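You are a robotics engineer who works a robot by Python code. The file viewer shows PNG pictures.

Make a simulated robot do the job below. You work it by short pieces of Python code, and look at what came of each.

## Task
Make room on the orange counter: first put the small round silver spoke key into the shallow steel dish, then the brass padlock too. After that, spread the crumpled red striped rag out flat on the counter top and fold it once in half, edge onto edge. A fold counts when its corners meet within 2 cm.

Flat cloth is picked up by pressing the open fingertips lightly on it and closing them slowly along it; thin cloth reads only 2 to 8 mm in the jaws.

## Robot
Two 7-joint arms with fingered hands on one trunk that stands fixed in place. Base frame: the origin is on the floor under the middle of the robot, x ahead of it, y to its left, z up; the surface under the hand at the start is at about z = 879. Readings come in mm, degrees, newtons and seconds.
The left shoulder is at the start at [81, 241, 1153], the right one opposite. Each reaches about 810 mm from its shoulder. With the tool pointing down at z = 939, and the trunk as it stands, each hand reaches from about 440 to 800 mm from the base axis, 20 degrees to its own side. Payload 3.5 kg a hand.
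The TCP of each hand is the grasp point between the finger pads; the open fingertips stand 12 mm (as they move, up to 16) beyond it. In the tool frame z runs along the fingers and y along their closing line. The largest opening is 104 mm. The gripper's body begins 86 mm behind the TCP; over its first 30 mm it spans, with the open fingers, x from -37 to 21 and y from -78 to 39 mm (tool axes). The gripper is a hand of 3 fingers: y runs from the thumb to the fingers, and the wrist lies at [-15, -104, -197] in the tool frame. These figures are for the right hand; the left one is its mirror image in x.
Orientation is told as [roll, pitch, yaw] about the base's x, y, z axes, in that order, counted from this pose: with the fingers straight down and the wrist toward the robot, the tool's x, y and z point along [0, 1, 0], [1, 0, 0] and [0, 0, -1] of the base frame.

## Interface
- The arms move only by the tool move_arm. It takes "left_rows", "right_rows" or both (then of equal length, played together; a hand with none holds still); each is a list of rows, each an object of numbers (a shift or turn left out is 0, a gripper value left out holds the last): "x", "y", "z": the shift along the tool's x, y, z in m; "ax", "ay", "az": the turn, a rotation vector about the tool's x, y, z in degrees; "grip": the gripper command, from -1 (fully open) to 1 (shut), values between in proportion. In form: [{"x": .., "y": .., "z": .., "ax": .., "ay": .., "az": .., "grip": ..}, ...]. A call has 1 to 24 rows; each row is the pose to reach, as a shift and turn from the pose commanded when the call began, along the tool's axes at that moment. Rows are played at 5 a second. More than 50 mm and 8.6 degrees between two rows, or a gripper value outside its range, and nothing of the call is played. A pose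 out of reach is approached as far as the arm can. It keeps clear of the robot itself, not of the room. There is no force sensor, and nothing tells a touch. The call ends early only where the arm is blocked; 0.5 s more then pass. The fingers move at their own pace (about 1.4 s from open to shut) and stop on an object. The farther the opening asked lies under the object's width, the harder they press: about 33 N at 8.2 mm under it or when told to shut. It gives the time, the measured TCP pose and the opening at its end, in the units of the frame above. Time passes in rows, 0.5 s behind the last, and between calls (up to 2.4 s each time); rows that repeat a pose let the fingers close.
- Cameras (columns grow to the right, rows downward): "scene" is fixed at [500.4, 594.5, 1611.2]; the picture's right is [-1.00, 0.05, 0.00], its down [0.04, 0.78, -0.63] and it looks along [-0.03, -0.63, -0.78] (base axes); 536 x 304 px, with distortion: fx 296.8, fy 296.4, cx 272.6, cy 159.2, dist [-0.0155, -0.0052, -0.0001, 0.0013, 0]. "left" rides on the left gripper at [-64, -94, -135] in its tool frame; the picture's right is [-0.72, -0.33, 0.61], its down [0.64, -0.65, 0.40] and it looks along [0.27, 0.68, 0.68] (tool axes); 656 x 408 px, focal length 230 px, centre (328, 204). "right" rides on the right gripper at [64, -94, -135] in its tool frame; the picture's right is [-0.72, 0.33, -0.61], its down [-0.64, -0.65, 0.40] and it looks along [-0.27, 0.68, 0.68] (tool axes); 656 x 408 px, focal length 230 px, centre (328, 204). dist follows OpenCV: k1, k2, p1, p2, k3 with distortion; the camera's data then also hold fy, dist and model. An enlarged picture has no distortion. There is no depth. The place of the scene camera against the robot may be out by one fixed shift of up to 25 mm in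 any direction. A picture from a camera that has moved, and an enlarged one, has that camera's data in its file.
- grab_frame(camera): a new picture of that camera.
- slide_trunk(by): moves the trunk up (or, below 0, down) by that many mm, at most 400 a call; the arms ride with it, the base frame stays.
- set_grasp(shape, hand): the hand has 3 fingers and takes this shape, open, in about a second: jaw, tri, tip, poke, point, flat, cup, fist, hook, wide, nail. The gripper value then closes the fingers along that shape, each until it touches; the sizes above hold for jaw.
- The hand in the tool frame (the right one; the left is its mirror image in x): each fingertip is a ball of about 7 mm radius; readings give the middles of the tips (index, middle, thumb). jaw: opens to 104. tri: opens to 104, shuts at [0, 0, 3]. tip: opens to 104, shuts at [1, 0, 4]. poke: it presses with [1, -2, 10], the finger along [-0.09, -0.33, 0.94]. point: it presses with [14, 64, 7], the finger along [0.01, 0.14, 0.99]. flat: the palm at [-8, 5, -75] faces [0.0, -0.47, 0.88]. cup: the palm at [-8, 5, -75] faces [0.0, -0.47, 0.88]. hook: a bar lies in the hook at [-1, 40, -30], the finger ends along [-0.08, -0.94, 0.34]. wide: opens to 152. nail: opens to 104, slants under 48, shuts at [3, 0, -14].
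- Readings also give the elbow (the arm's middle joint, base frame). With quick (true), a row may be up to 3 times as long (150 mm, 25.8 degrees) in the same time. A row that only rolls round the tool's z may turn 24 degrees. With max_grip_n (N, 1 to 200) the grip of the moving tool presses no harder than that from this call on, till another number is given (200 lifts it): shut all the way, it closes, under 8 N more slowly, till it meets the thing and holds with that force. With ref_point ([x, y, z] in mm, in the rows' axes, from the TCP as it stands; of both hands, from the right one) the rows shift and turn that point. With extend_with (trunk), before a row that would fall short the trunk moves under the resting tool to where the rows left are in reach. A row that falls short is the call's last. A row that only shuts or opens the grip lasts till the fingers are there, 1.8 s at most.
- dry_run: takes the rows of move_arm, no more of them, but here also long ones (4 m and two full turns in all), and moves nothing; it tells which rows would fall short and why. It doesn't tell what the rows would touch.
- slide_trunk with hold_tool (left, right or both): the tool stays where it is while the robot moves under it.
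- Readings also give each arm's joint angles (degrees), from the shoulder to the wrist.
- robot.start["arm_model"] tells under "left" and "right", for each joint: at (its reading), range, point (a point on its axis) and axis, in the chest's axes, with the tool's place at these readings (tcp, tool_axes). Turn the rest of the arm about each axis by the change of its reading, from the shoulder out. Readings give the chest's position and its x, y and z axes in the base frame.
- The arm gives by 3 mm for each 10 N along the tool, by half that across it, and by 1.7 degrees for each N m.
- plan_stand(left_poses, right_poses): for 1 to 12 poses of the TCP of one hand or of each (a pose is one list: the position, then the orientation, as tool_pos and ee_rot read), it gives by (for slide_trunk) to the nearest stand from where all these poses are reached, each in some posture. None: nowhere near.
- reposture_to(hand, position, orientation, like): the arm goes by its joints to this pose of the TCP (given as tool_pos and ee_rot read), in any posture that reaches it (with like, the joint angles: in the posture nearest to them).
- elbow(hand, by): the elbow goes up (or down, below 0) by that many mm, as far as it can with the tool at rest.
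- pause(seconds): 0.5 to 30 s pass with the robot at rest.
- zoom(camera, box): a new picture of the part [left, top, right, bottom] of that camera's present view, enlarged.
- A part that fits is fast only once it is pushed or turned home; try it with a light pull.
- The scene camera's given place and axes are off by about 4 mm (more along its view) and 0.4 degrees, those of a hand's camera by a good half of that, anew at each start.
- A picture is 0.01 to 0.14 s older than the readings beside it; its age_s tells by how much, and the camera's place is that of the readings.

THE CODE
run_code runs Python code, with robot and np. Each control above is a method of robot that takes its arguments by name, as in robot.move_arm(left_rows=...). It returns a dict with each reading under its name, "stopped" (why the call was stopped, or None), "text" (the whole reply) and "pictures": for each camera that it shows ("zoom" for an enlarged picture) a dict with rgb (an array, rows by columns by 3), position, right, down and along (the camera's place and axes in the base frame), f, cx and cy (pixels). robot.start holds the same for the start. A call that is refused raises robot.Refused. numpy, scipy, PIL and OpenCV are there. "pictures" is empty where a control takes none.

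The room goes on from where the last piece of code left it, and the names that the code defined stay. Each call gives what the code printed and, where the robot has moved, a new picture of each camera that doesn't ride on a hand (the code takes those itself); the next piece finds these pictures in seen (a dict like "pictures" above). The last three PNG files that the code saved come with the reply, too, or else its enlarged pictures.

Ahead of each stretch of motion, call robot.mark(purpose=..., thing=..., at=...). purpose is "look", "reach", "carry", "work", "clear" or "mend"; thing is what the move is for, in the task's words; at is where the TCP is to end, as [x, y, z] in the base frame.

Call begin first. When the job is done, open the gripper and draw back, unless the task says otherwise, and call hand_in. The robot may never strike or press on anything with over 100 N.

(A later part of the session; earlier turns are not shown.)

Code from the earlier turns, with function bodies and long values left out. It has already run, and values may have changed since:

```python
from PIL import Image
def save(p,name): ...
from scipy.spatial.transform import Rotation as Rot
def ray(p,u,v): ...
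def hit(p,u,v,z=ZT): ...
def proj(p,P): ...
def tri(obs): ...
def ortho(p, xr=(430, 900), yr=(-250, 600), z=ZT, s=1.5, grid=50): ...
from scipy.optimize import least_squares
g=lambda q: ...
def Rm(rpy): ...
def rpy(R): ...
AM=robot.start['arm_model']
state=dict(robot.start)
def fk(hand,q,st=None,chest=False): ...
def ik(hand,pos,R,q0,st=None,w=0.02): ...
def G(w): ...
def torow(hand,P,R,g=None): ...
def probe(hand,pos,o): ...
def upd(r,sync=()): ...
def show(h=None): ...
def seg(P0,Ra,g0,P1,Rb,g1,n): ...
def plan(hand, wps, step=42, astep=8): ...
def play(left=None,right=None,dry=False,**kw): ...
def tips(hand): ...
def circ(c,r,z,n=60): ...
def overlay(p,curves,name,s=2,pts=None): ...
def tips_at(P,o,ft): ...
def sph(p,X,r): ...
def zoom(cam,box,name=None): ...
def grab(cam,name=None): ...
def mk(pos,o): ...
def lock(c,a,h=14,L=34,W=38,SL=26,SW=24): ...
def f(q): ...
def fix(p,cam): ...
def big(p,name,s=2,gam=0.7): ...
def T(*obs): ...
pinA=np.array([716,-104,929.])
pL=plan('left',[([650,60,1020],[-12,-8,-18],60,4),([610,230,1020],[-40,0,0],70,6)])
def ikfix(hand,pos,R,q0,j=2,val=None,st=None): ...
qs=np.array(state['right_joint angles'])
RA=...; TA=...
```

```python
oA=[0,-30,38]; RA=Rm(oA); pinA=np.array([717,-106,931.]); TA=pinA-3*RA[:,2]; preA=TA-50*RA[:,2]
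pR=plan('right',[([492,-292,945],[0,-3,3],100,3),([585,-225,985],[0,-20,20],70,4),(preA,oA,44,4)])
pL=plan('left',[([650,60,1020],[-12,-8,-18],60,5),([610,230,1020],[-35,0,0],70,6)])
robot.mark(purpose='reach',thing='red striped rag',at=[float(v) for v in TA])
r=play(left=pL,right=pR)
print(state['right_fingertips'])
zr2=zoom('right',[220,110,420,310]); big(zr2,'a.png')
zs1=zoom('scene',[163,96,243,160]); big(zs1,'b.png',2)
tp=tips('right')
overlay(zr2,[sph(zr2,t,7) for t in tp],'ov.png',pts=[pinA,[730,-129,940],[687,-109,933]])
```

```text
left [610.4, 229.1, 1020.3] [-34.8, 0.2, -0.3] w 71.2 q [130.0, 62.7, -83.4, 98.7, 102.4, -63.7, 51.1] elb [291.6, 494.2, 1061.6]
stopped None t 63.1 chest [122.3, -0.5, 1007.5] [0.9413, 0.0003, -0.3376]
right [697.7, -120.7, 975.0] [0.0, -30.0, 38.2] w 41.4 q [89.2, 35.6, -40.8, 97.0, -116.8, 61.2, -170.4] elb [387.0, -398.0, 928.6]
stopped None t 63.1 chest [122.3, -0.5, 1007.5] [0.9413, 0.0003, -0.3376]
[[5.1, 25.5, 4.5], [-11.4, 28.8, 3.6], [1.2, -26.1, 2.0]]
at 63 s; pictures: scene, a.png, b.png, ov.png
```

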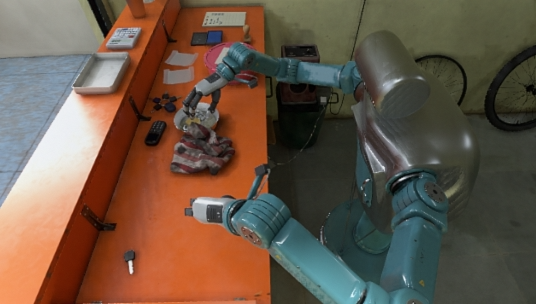

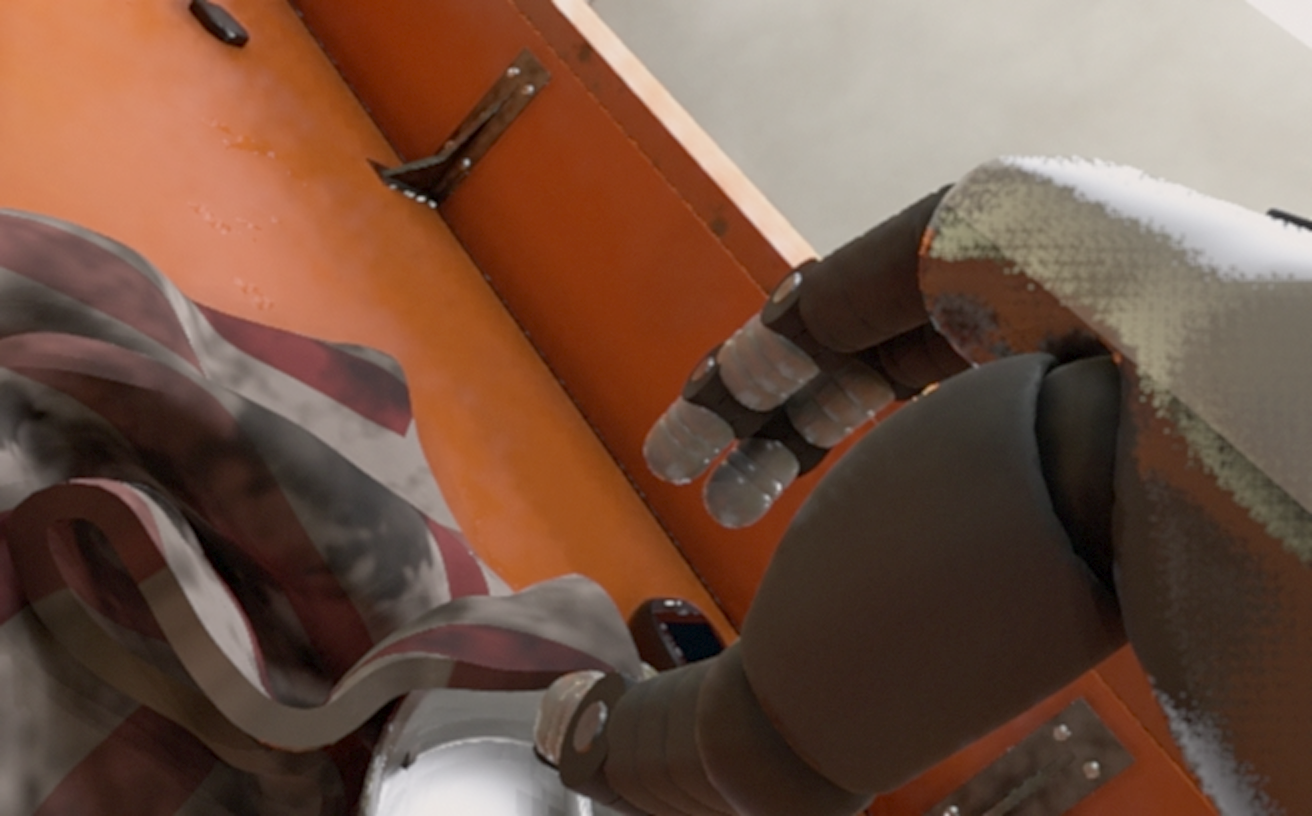

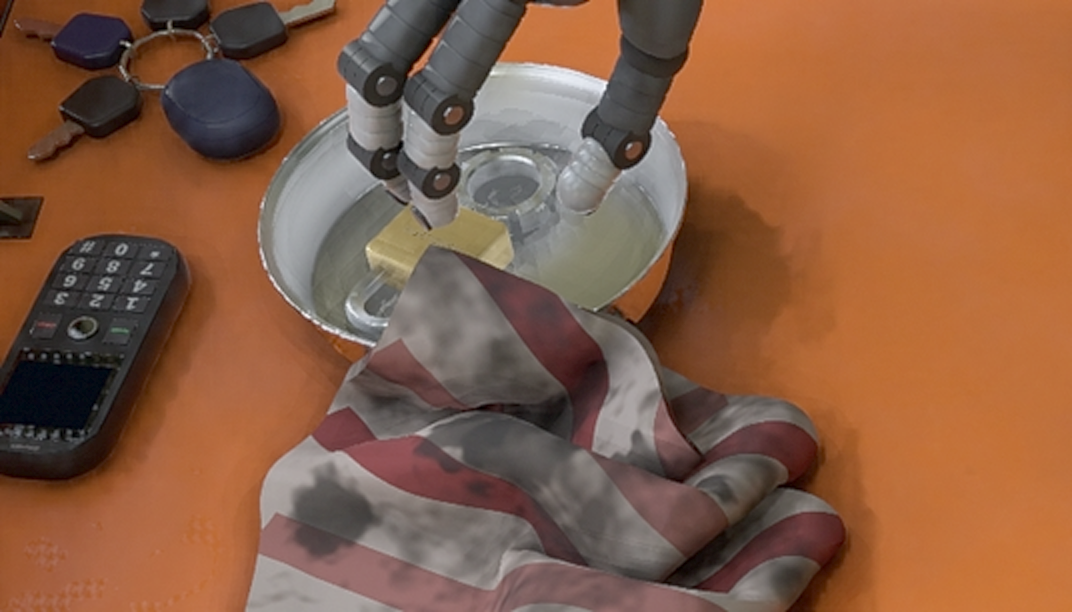

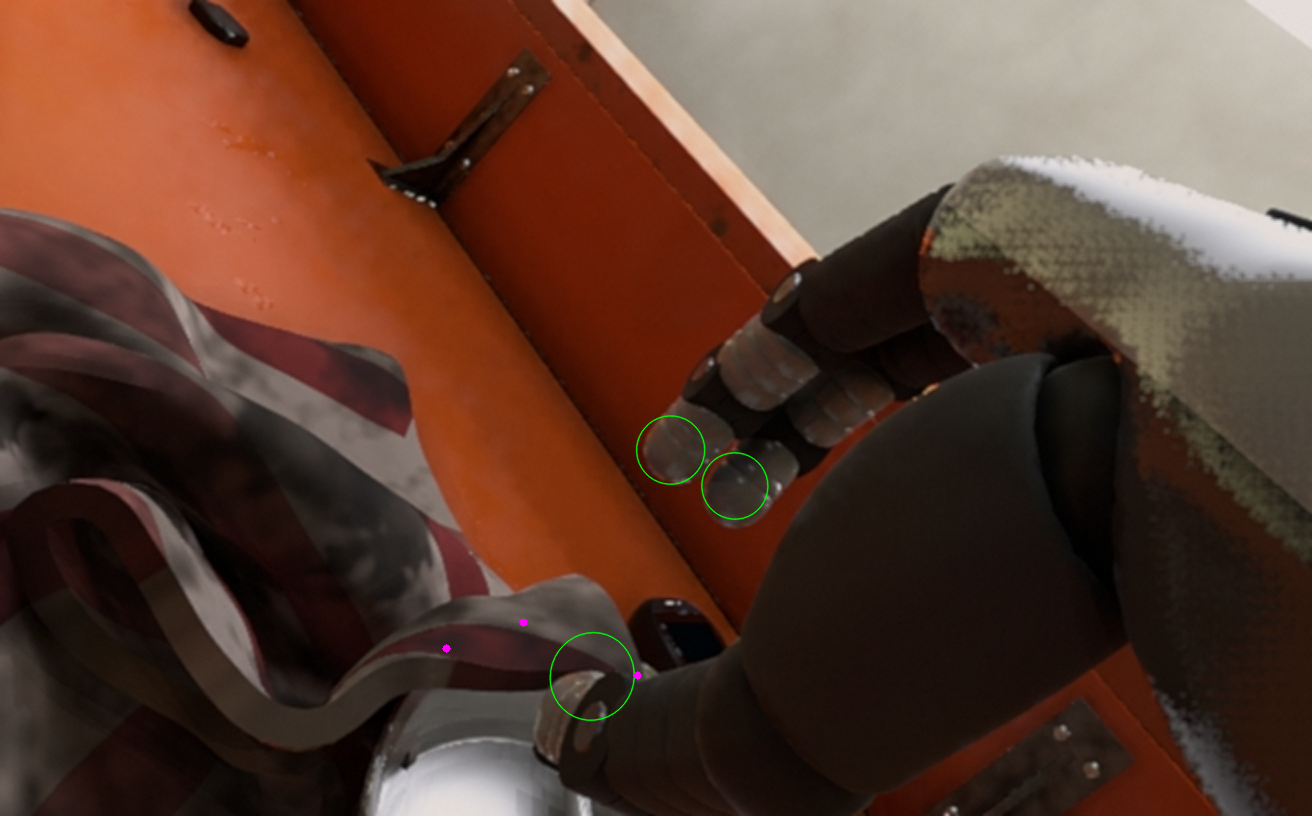

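```python
p=plan('right',[(TA-15*RA[:,2],oA,44,2),(TA,oA,44,1)])
r=play(right=p)
print(state['right_fingertips'])
zr3=zoom('right',[220,130,400,310]); big(zr3,'a.png')
zs1=zoom('scene',[170,100,230,150]); big(zs1,'b.png',2)
```

```text
right [717.0, -105.5, 931.9] [-0.1, -30.1, 38.1] w 44.3 q [85.5, 32.9, -43.3, 93.4, -120.3, 55.4, -172.0] elb [389.0, -392.4, 914.0]
stopped None t 64.2 chest [122.3, -0.1, 1007.5] [0.9413, 0.0, -0.3376]
[[5.9, 29.0, 3.6], [-11.4, 28.8, 3.6], [0.1, -29.8, 2.7]]
at 64 s; pictures: scene, a.png, b.png
```

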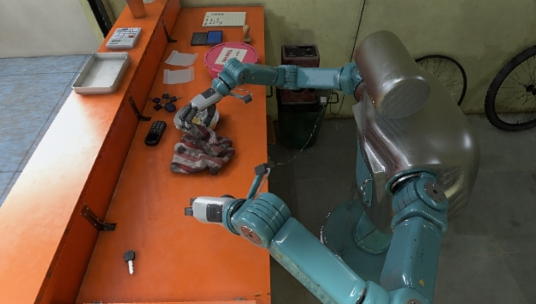

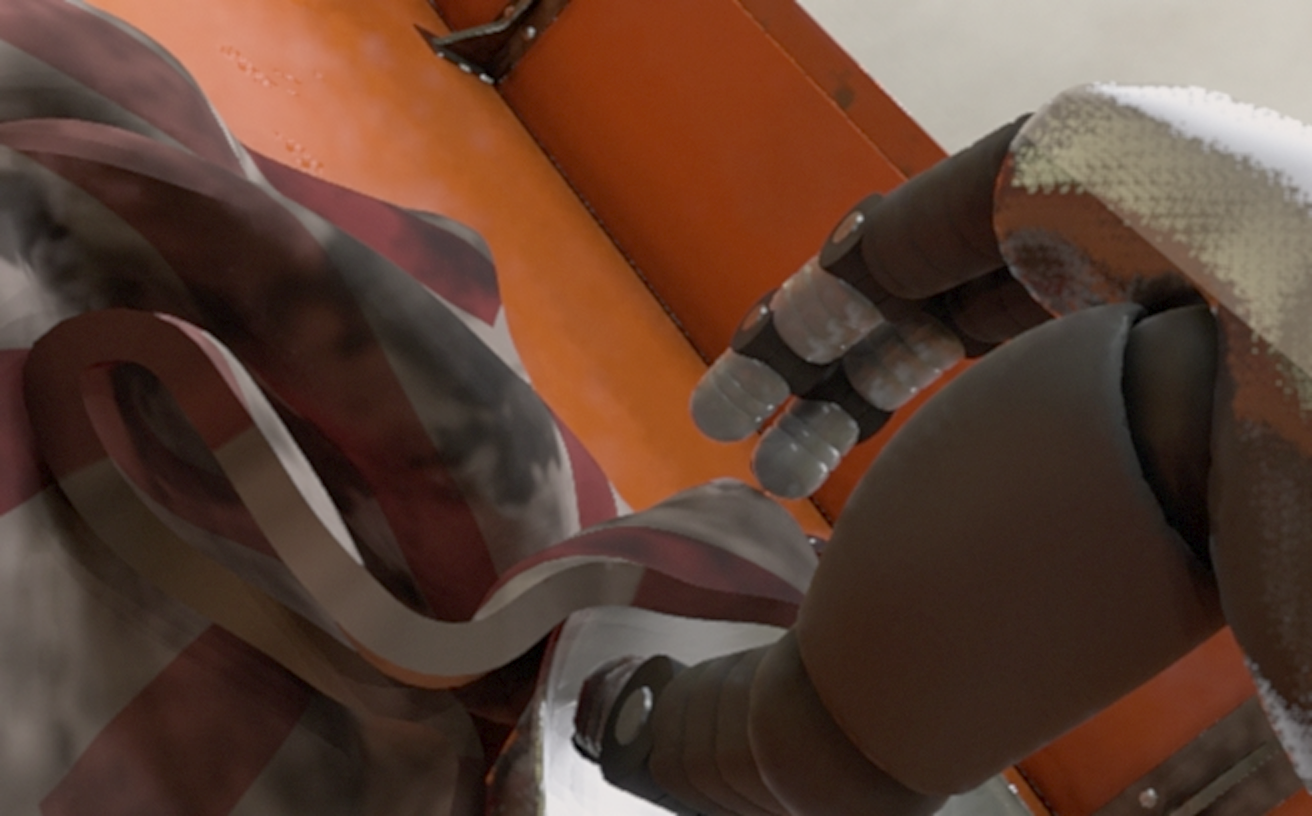

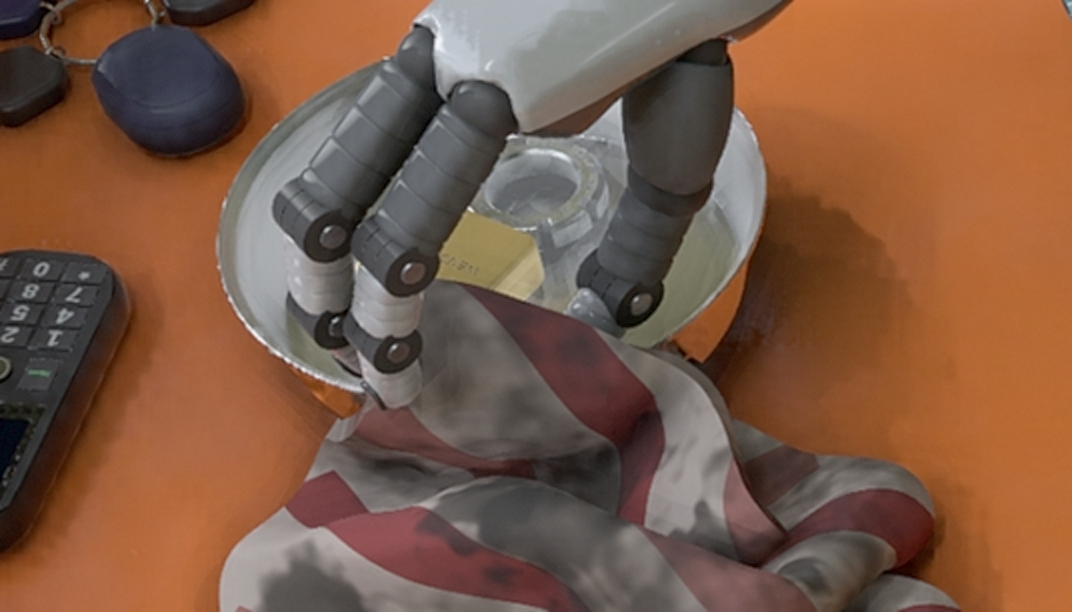

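```python
r=play(right=plan('right',[(None,None,20,2),(None,None,0,2),(None,None,0,1)]),max_grip_n=200)
print(state['right_fingertips'])
zr3=zoom('right',[220,130,400,310]); big(zr3,'a.png')
zs1=zoom('scene',[170,100,230,150]); big(zs1,'b.png',2)
```

```text
right [716.9, -105.6, 931.9] [-0.1, -30.1, 38.1] w 8.2 q [85.5, 32.9, -43.3, 93.4, -120.3, 55.5, -172.0] elb [389.0, -392.4, 914.0]
stopped None t 66.4 chest [122.4, -0.1, 1007.5] [0.9413, 0.0, -0.3377]
[[6.1, 10.2, 3.6], [-10.2, 5.5, 0.4], [1.9, -3.7, -1.2]]
at 68 s; pictures: scene, a.png, b.png
```

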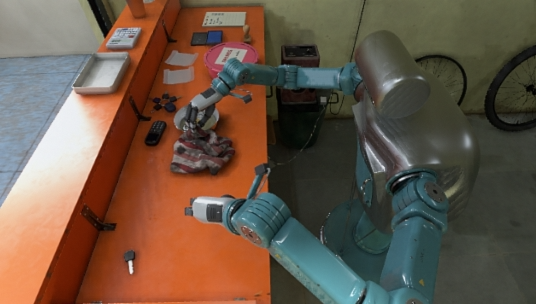

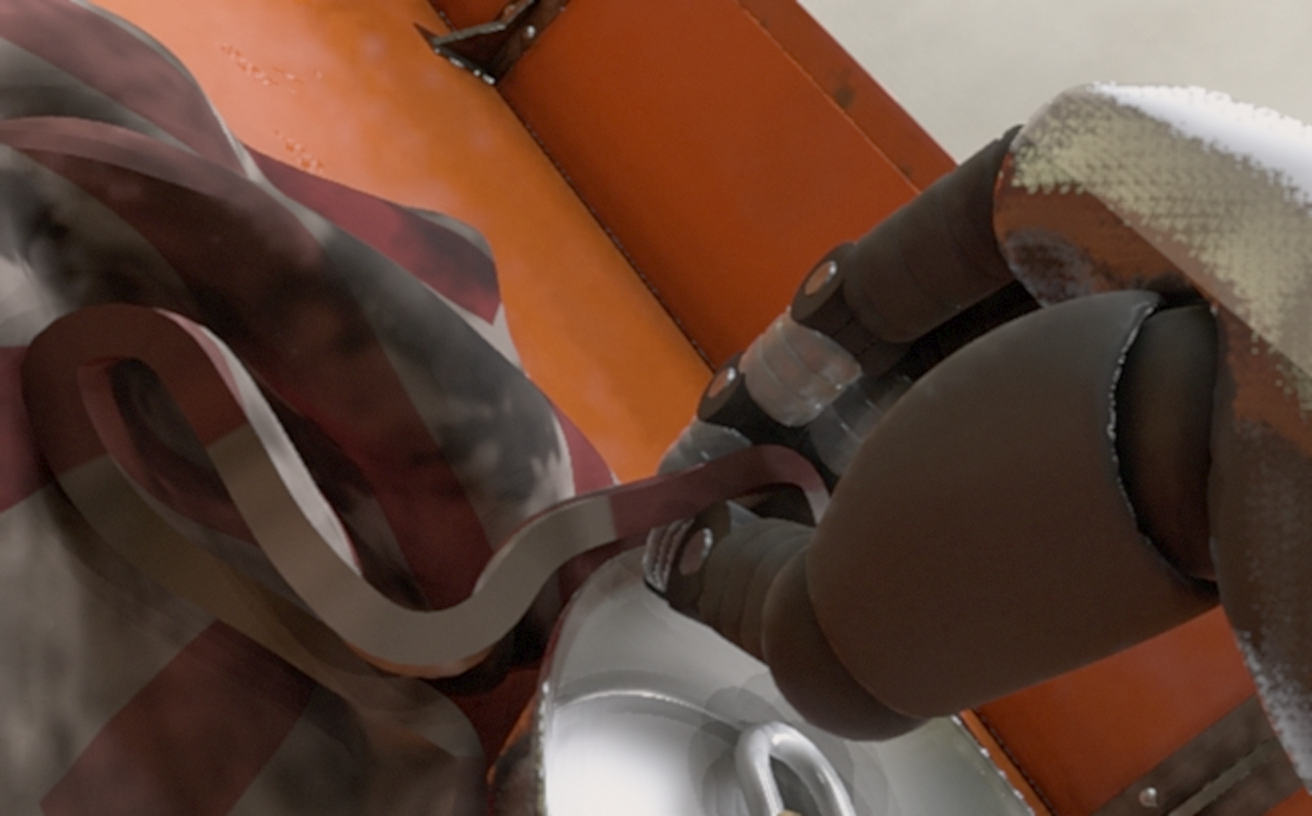

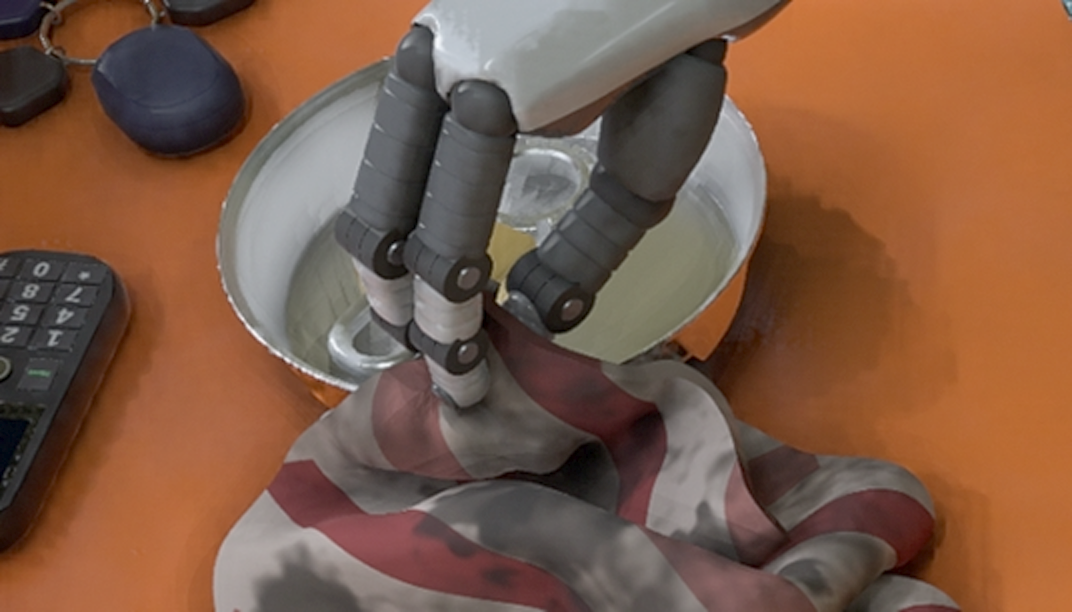

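```python
robot.mark(purpose='work',thing='red striped rag',at=[635,10,1205])
p=plan('right',[([708,-85,965],[0,-29,33],None,2),([675,-25,1060],[0,-26,22],None,4),([635,10,1205],[0,-26,12],None,5)])
r=play(right=p,dry=True)
if 'every row' in r['text']:
    r=play(right=p); print(state['right_fingertips'])
    zs1=zoom('scene',[110,70,270,210]); big(zs1,'b.png',2)
    pl=grab('left'); big(pl,'a.png'); pr=grab('right'); big(pr,'c.png')
```

```text
DRY 11 every row is in reach
right fingertips at the last pose, as now bent (base frame): [[644.0, 21.0, 1203.0], [642.0, 1.0, 1203.0], [631.0, 13.0, 1200.0]]
right [637.3, 12.6, 1203.5] [-0.1, -25.9, 11.9] w 0.0 q [137.5, 4.6, -56.8, 70.4, -127.0, 93.0, -134.2] elb [404.7, -242.7, 1150.8]
stopped None t 70.7 chest [122.9, 1.4, 1003.9] [0.9392, 0.0, -0.3432]
[[4.7, 8.9, 5.4], [-11.4, 3.1, 2.5], [0.7, -5.7, 1.3]]
at 73 s; pictures: scene, b.png, a.png, c.png
```

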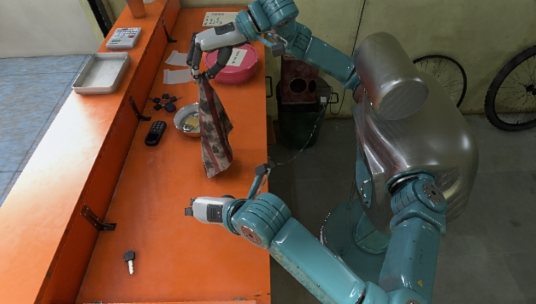

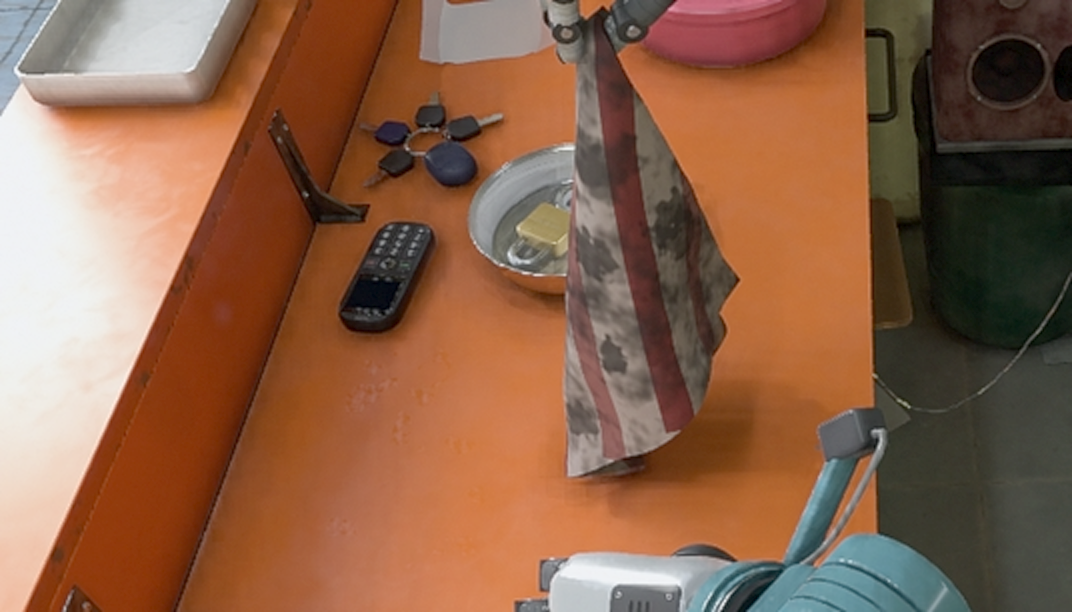

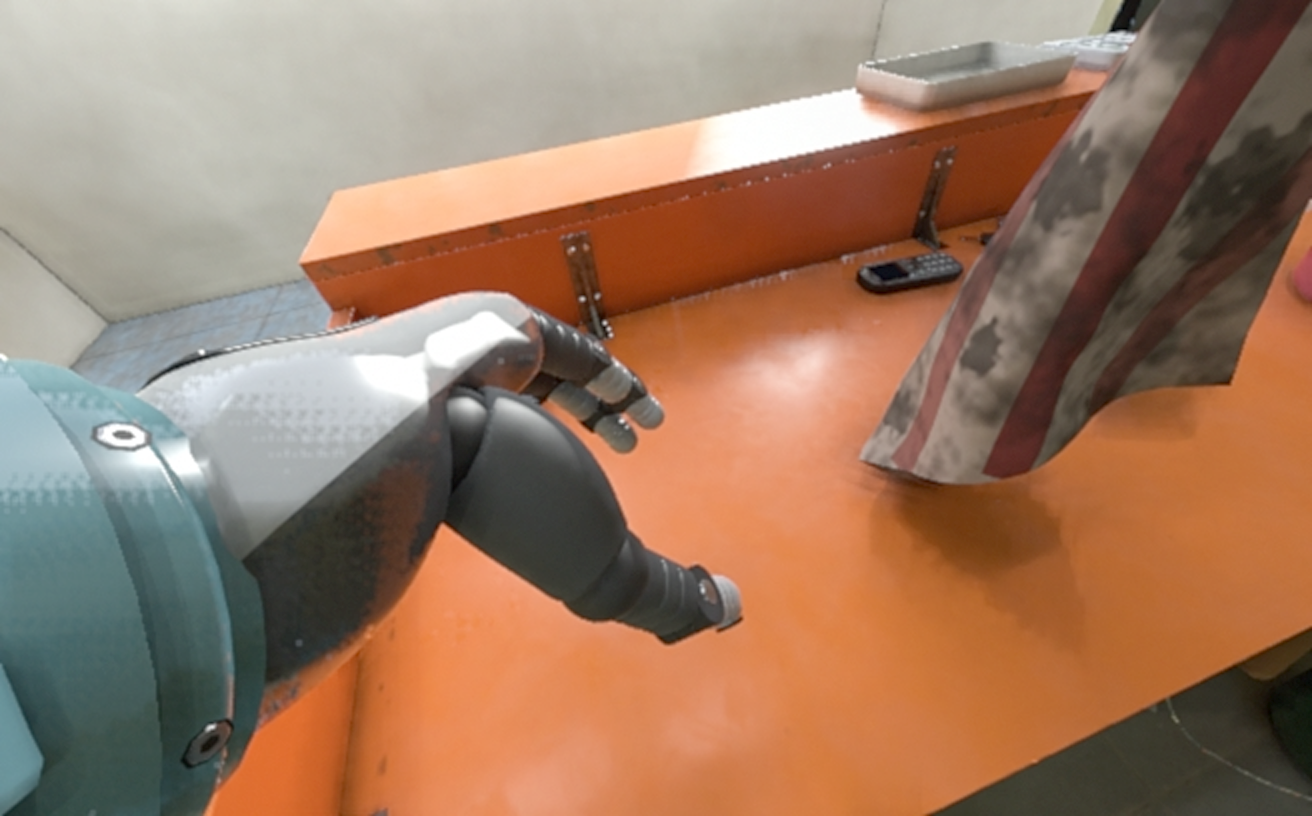

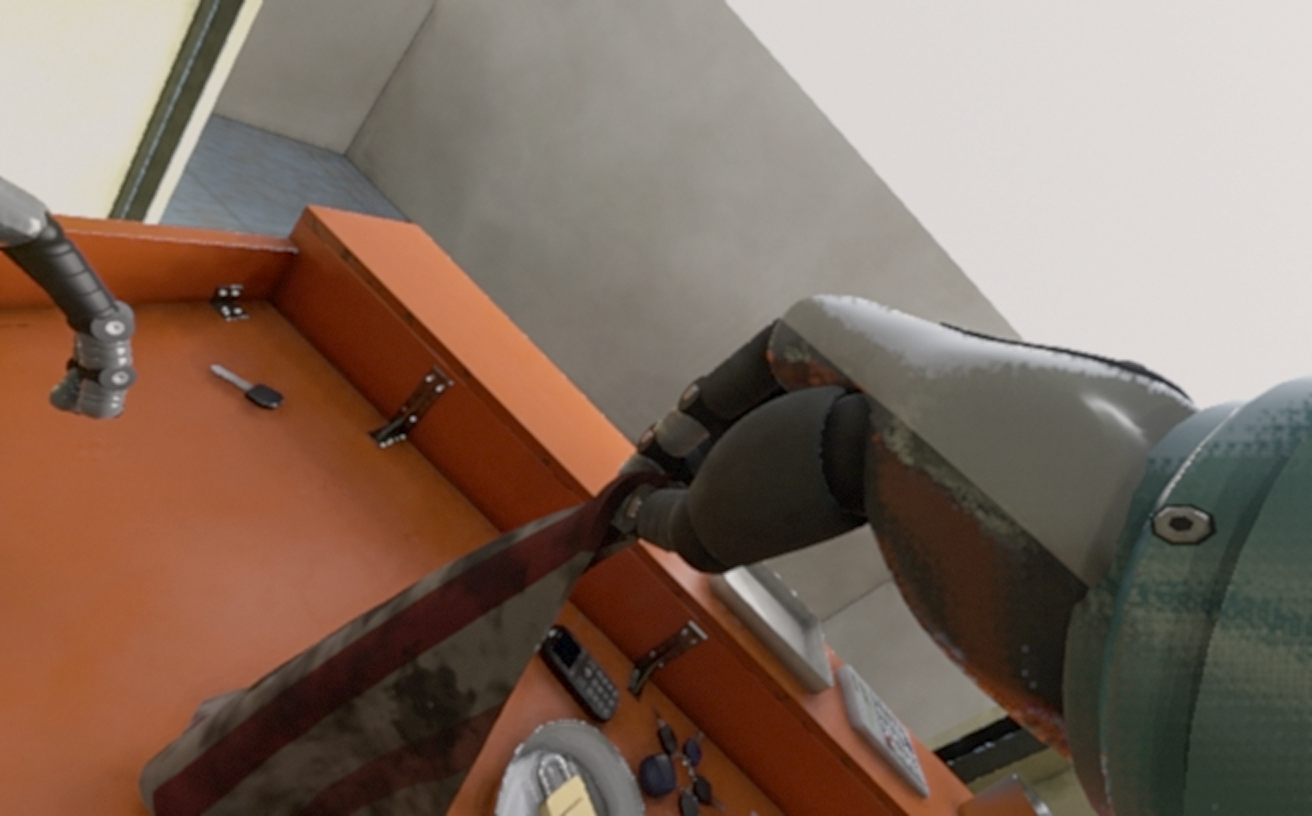

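```python
zl1=zoom('left',[420,60,656,270]); big(zl1,'a.png')
zs2=zoom('scene',[185,115,250,182]); big(zs2,'b.png',2.5)
print('D',T((pl,2,1230,384),(zs1,2,738,279)))
print('low',T((pl,2,862,458),(zs1,2,568,477)))
print('dark l',T((pl,2,985,476),(zs1,2,666,432)),'dark r',T((pl,2,1032,470),(zs1,2,693,420)))
print('pale l',T((pl,2,895,467),(zs1,2,604,460)))
```

```text
D (array([ 572.8,   14.3, 1025.4]), array([4.6, 4.6]))
low (array([734.9, -14.5, 773.5]), array([3.2, 3.2]))
dark l (array([640.2,  -8.8, 858.6]), array([13.8, 13.8])) dark r (array([599.1,  62.7, 962.5]), array([16.9, 16.9]))
pale l (array([706.6, -26.2, 783.1]), array([0.3, 0.3]))
at 77 s; pictures: a.png, b.png
```

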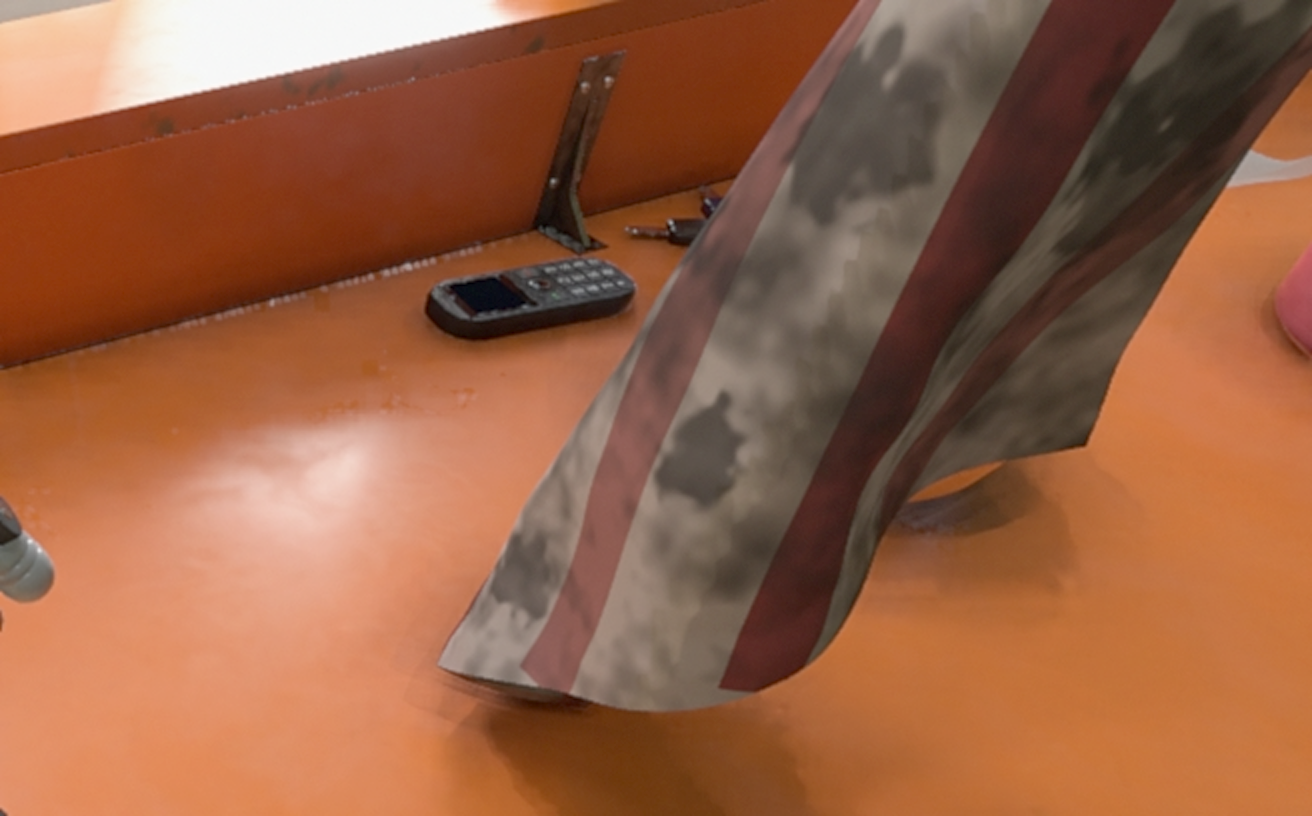

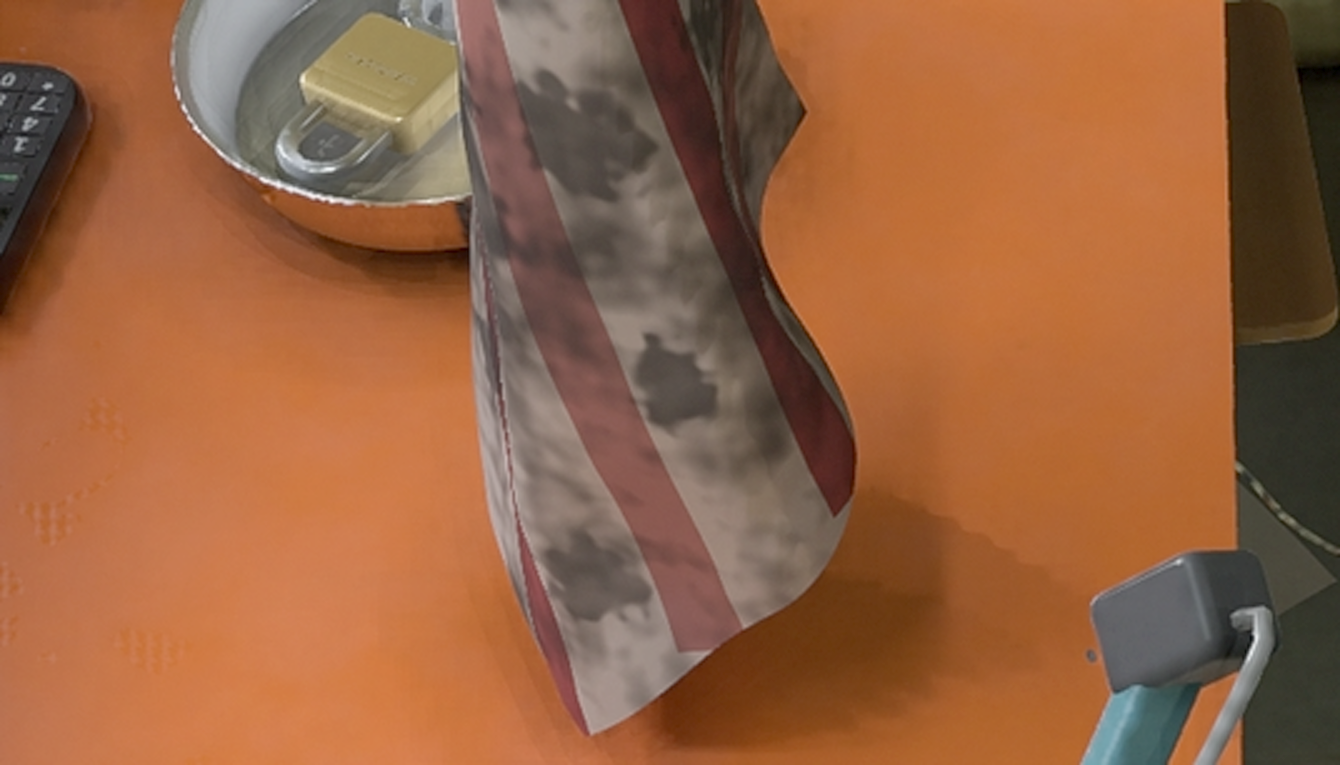

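```python
ims=[]
for i in range(6):
    r=robot.zoom(camera='scene',box=[170,60,260,190]); p=fix(r['pictures']['zoom'],'scene'); ims.append(p['rgb'][:,130:400]); print(r.get('time_s'),r['text'][:100])
Image.fromarray(np.vstack([np.hstack(ims[:3]),np.hstack(ims[3:])])).resize((1215,918),Image.BICUBIC).save('a.png')
```

```text
None 2.34 times; it has an f, cx and cy of its own
None 2.34 times; it has an f, cx and cy of its own
None 2.34 times; it has an f, cx and cy of its own
None 2.34 times; it has an f, cx and cy of its own
None 2.34 times; it has an f, cx and cy of its own
None 2.34 times; it has an f, cx and cy of its own
at 80 s; pictures: a.png
```

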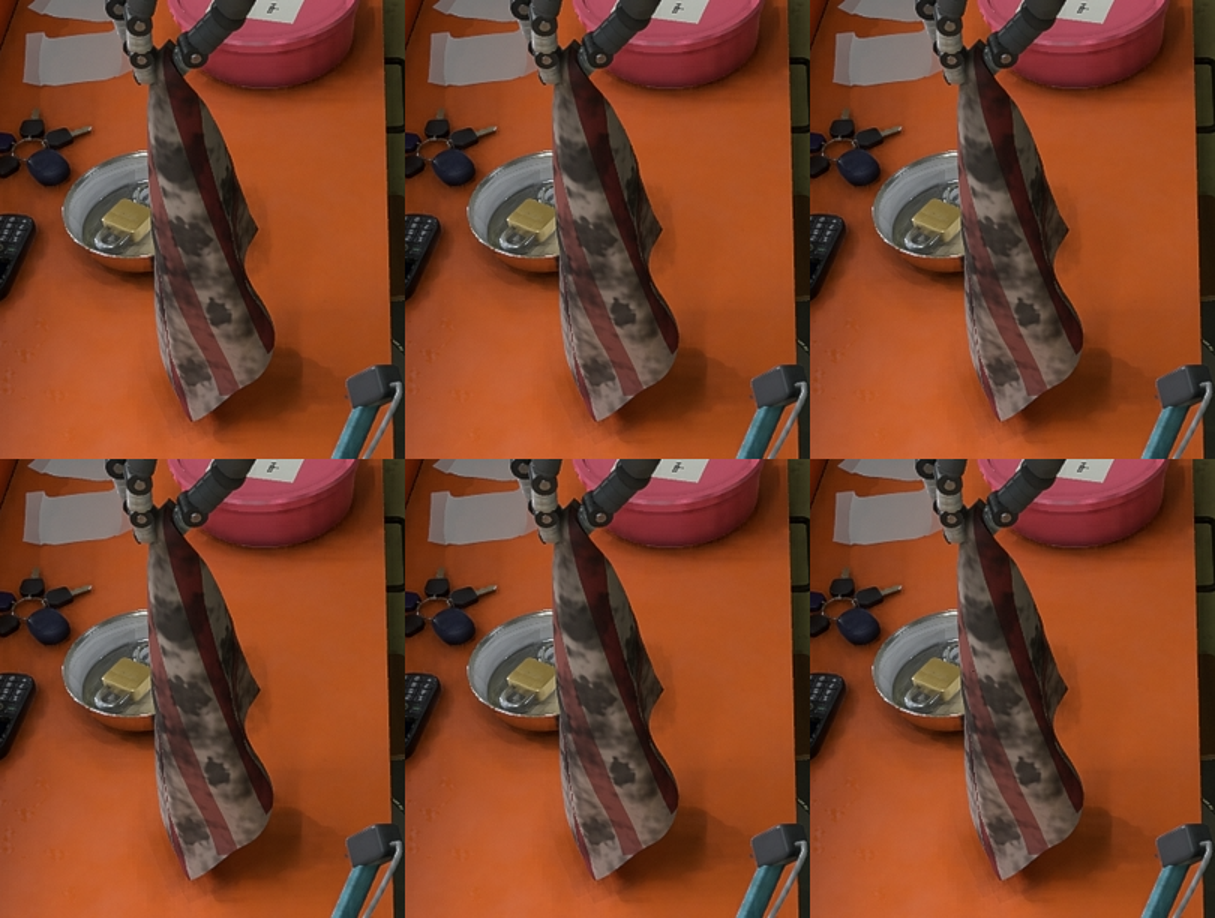

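```python
zl1=zoom('left',[420,60,656,270]); zs2=zoom('scene',[185,100,255,182]); zr4=zoom('right',[40,220,340,408])
big(zl1,'a.png'); big(zs2,'b.png',2.5); big(zr4,'c.png')
```

```text
at 83 s; pictures: a.png, b.png, c.png
```

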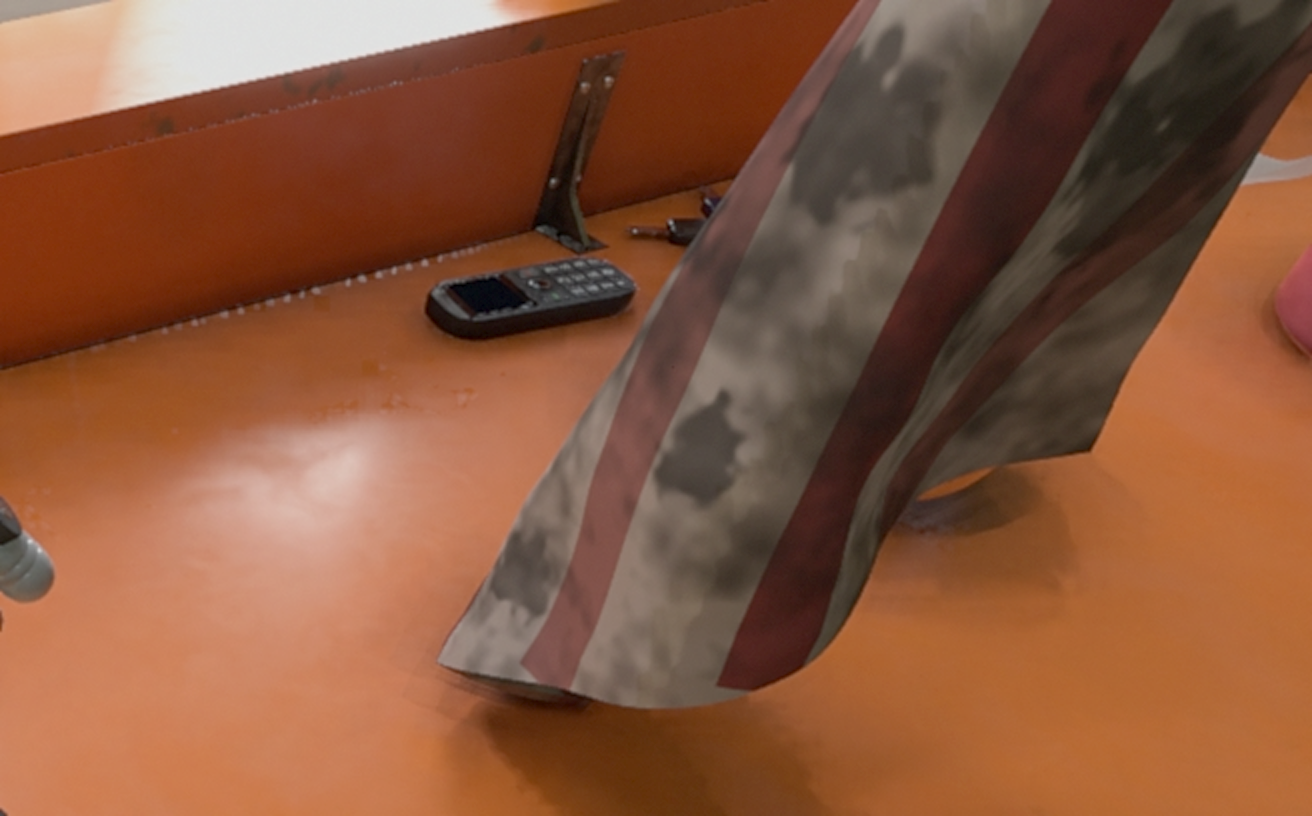

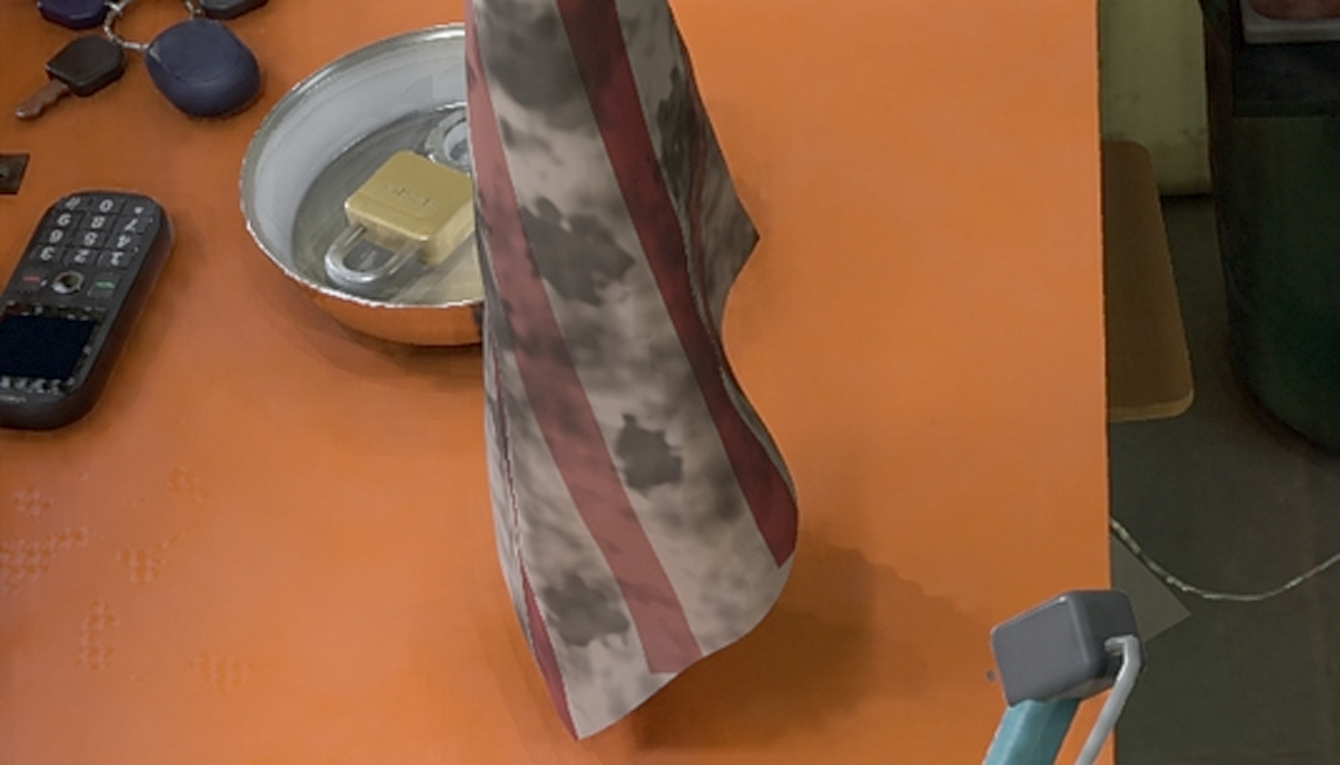

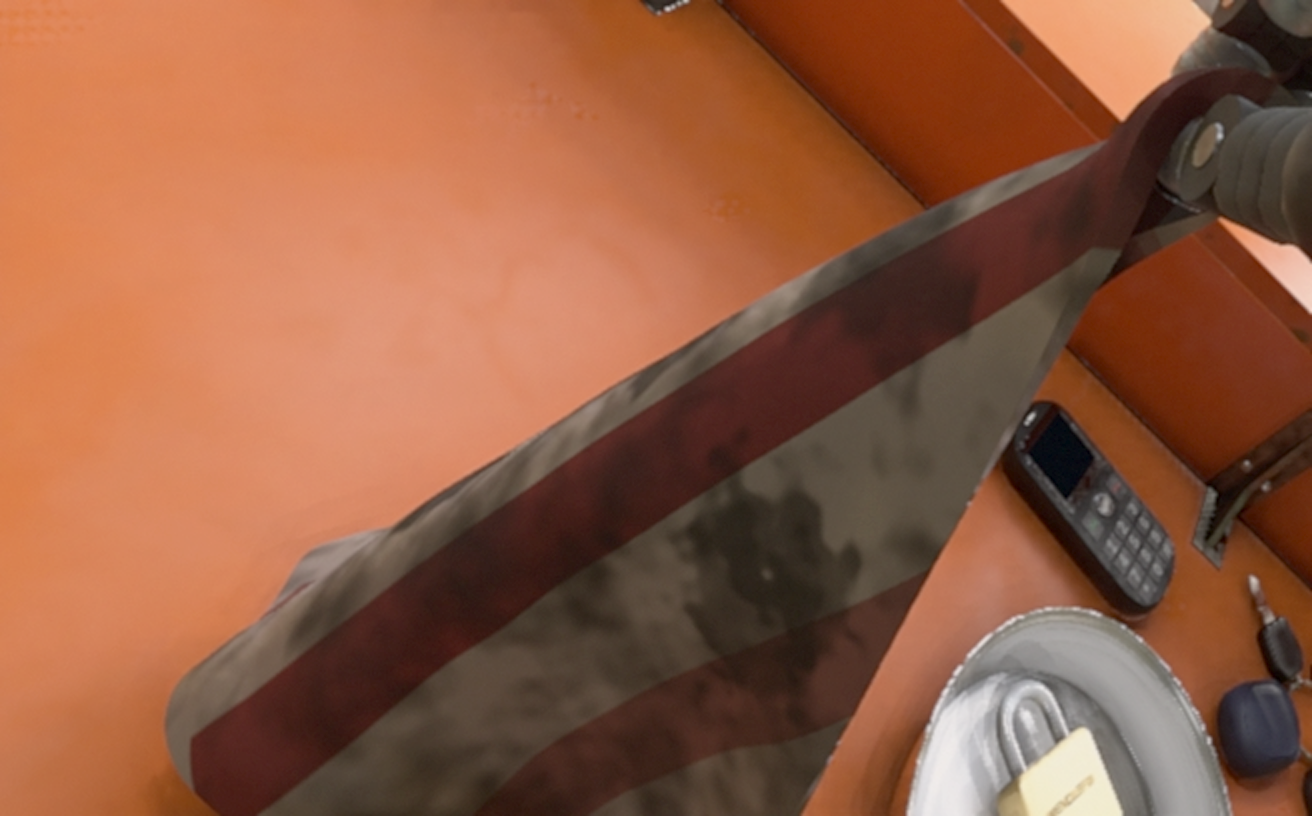

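```python
print('D',T((zl1,2,1091,451),(zs2,2.5,759,238)))
print('low',T((zl1,2,439,662),(zs2,2.5,578,739)),T((zl1,2,439,662),(zr4,2,308,549)))
print('dark end',T((zl1,2,717,686),(zs2,2.5,780,568)),T((zl1,2,717,686),(zr4,2,193,738)),T((zs2,2.5,780,568),(zr4,2,193,738)))
print('pale end',T((zl1,2,520,662),(zs2,2.5,650,672)))
print('pale on edge1',T((zl1,2,1250,170),(zr4,2,848,718)),T((zl1,2,1311,72),(zr4,2,925,572)))
o_,d_=ray(zl1,1091/2,451/2); print([ (o_+d_*t).round() for t in (280,300,320,340,360)],[np.linalg.norm(o_+d_*t-[637,12,1203]).round() for t in (280,300,320,340,360)])
print(proj(zs2,tips('right'))*2.5)
```

```text
D (array([ 598.8,  -42.1, 1000.5]), array([0.6, 0.6]))
low (array([663.6,  72.2, 895.6]), array([0.3, 0.3])) (array([652.9,  82.2, 909.4]), array([2.6, 2.6]))
dark end (array([593.4,  58.7, 961.6]), array([0.7, 0.7])) (array([592.2,  60.7, 964.6]), array([0.1, 0.1])) (array([593.2,  60.7, 962.9]), array([0.3, 0.3]))
pale end (array([636.8,  70.1, 926.4]), array([0.2, 0.2]))
pale on edge1 (array([ 607. ,  -24.4, 1072.7]), array([0.8, 0.8])) (array([ 612.5,  -16. , 1095.8]), array([7.3, 7.3]))
[array([ 582.,   17., 1034.]), array([ 586.,   -0., 1024.]), array([ 591.,  -17., 1015.]), array([ 596.,  -34., 1005.]), array([601., -51., 996.])] [np.float64(178.0), np.float64(186.0), np.float64(196.0), np.float64(207.0), np.float64(220.0)]
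[[ 458.13819645 -180.37960924]
 [ 478.00507591 -223.63320345]
 [ 520.49126338 -190.48040914]]
at 83 s; pictures: none, as the robot has not moved
```

```python
def curve3d(p1,s1,pts1,p2,s2,pts2):
    pts2=np.array(pts2,float); t=np.linspace(0,len(pts2)-1,200); c2=np.c_[np.interp(t,range(len(pts2)),pts2[:,0]),np.interp(t,range(len(pts2)),pts2[:,1])]
    out=[]
    for u,v in pts1:
        best=min((tri([(p1,u/s1,v/s1),(p2,a/s2,b/s2)]) for a,b in c2),key=lambda r:r[1].sum()); out.append(best); print(best)
    return out
curve3d(zl1,2,[(1050,457),(1000,467),(955,479),(918,498)],zs2,2.5,[(759,238),(742,270),(728,297),(721,325),(723,350)])
curve3d(zl1,2,[(1108,415),(1122,382),(1180,282),(1230,200)],zs2,2.5,[(759,238),(745,212),(728,175),(708,120),(695,70)])
def Rzy(z,y):
    z=np.array(z,float);z/=np.linalg.norm(z);y=np.array(y,float);y-=z*(y@z);y/=np.linalg.norm(y);return np.c_[np.cross(y,z),y,z]
def az(a,el=0): a,el=np.radians([a,el]); return np.array([np.cos(a)*np.cos(el),np.sin(a)*np.cos(el),np.sin(el)])
RG=Rzy(az(40,-5),az(-50)); RF=Rzy(az(0,-20),[0,0,-1])
for name,pos,R in (('G',[605,-18,1012],RG),('M',[560,100,1120],Rzy(az(15,-15),[0,-1,-1])),('F hi',[740,170,1120],RF),('F lo',[540,170,915],RF)):
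    print(name,rpy(R).round())
    for v in (-30,-60,-90,-110): print('  ',ikfix('left',np.array(pos),R,[110,30,-60,90,90,-80,-20 if name=='G' else -90],2,v))
```

```text
(array([602.3, -37.4, 997.5]), array([0., 0.]))
(array([606.7, -30.3, 993.4]), array([0., 0.]))
(array([610.4, -23.6, 988.9]), array([0., 0.]))
(array([611.9, -17.3, 983.2]), array([0., 0.]))
(array([609.1, -70.8, 995.1]), array([0., 0.]))
(array([ 606.8,  -53.8, 1012.6]), array([0., 0.]))
(array([ 607.6,  -40.6, 1043.2]), array([0., 0.]))
(array([ 607.2,  -29.8, 1064.7]), array([0., 0.]))
G [ 85.   0. -50.]
   (array([ 64., -23., -36., 113., -32., -87., -66.]), 53.1, array([345., 108., 816.]))
   (array([  84.,  -11.,  -60.,  106.,  -27., -104.,  -35.]), 0.0, array([409., 162., 880.]))
   (array([ 121.,   -0.,  -90.,  106.,   16., -109.,    8.]), 0.0, array([ 438.,  212., 1054.]))
   (array([ 145.,   -5., -110.,  106.,   40.,  -96.,   32.]), 0.0, array([ 391.,  191., 1161.]))
M [ 69.  45. -90.]
   (array([ 110.,   17.,  -32.,  115.,   60., -115.,  -70.]), 29.3, array([ 435.,  315., 1023.]))
   (array([ 132.,   27.,  -60.,  111.,   75., -101.,  -58.]), 0.0, array([ 396.,  357., 1115.]))
   (array([157.,  33., -90., 111.,  90., -77., -54.]), 0.0, array([ 325.,  382., 1193.]))
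   (array([ 170.,   31., -108.,  111.,   97.,  -62.,  -56.]), 16.6, array([ 285.,  375., 1228.]))
F hi [  0.  70. 180.]
   (array([ 120.,    4.,  -30.,   55.,   32., -115., -156.]), 0.0, array([ 435.,  248., 1072.]))
   (array([ 130.,   14.,  -60.,   55.,   64., -103., -145.]), 0.0, array([ 418.,  290., 1111.]))
   (array([ 143.,   17.,  -90.,   55.,   90.,  -90., -142.]), 0.0, array([ 391.,  304., 1157.]))
   (array([ 152.,   16., -110.,   55.,  107.,  -81., -143.]), 0.0, array([ 371.,  298., 1187.]))
F lo [  0.  70. 180.]
   (array([  76.,   37.,  -32.,  139.,   59., -115., -116.]), 36.7, array([363., 410., 877.]))
   (array([ 101.,   39.,  -60.,  135.,   66., -112.,  -97.]), 0.0, array([391., 412., 970.]))
   (array([129.,  45., -90., 135.,  76., -90., -90.]), 0.0, array([ 364.,  434., 1072.]))
   (array([ 147.,   42., -110.,  135.,   80.,  -76.,  -87.]), 0.0, array([ 340.,  425., 1135.]))
at 83 s; pictures: none, as the robot has not moved
```

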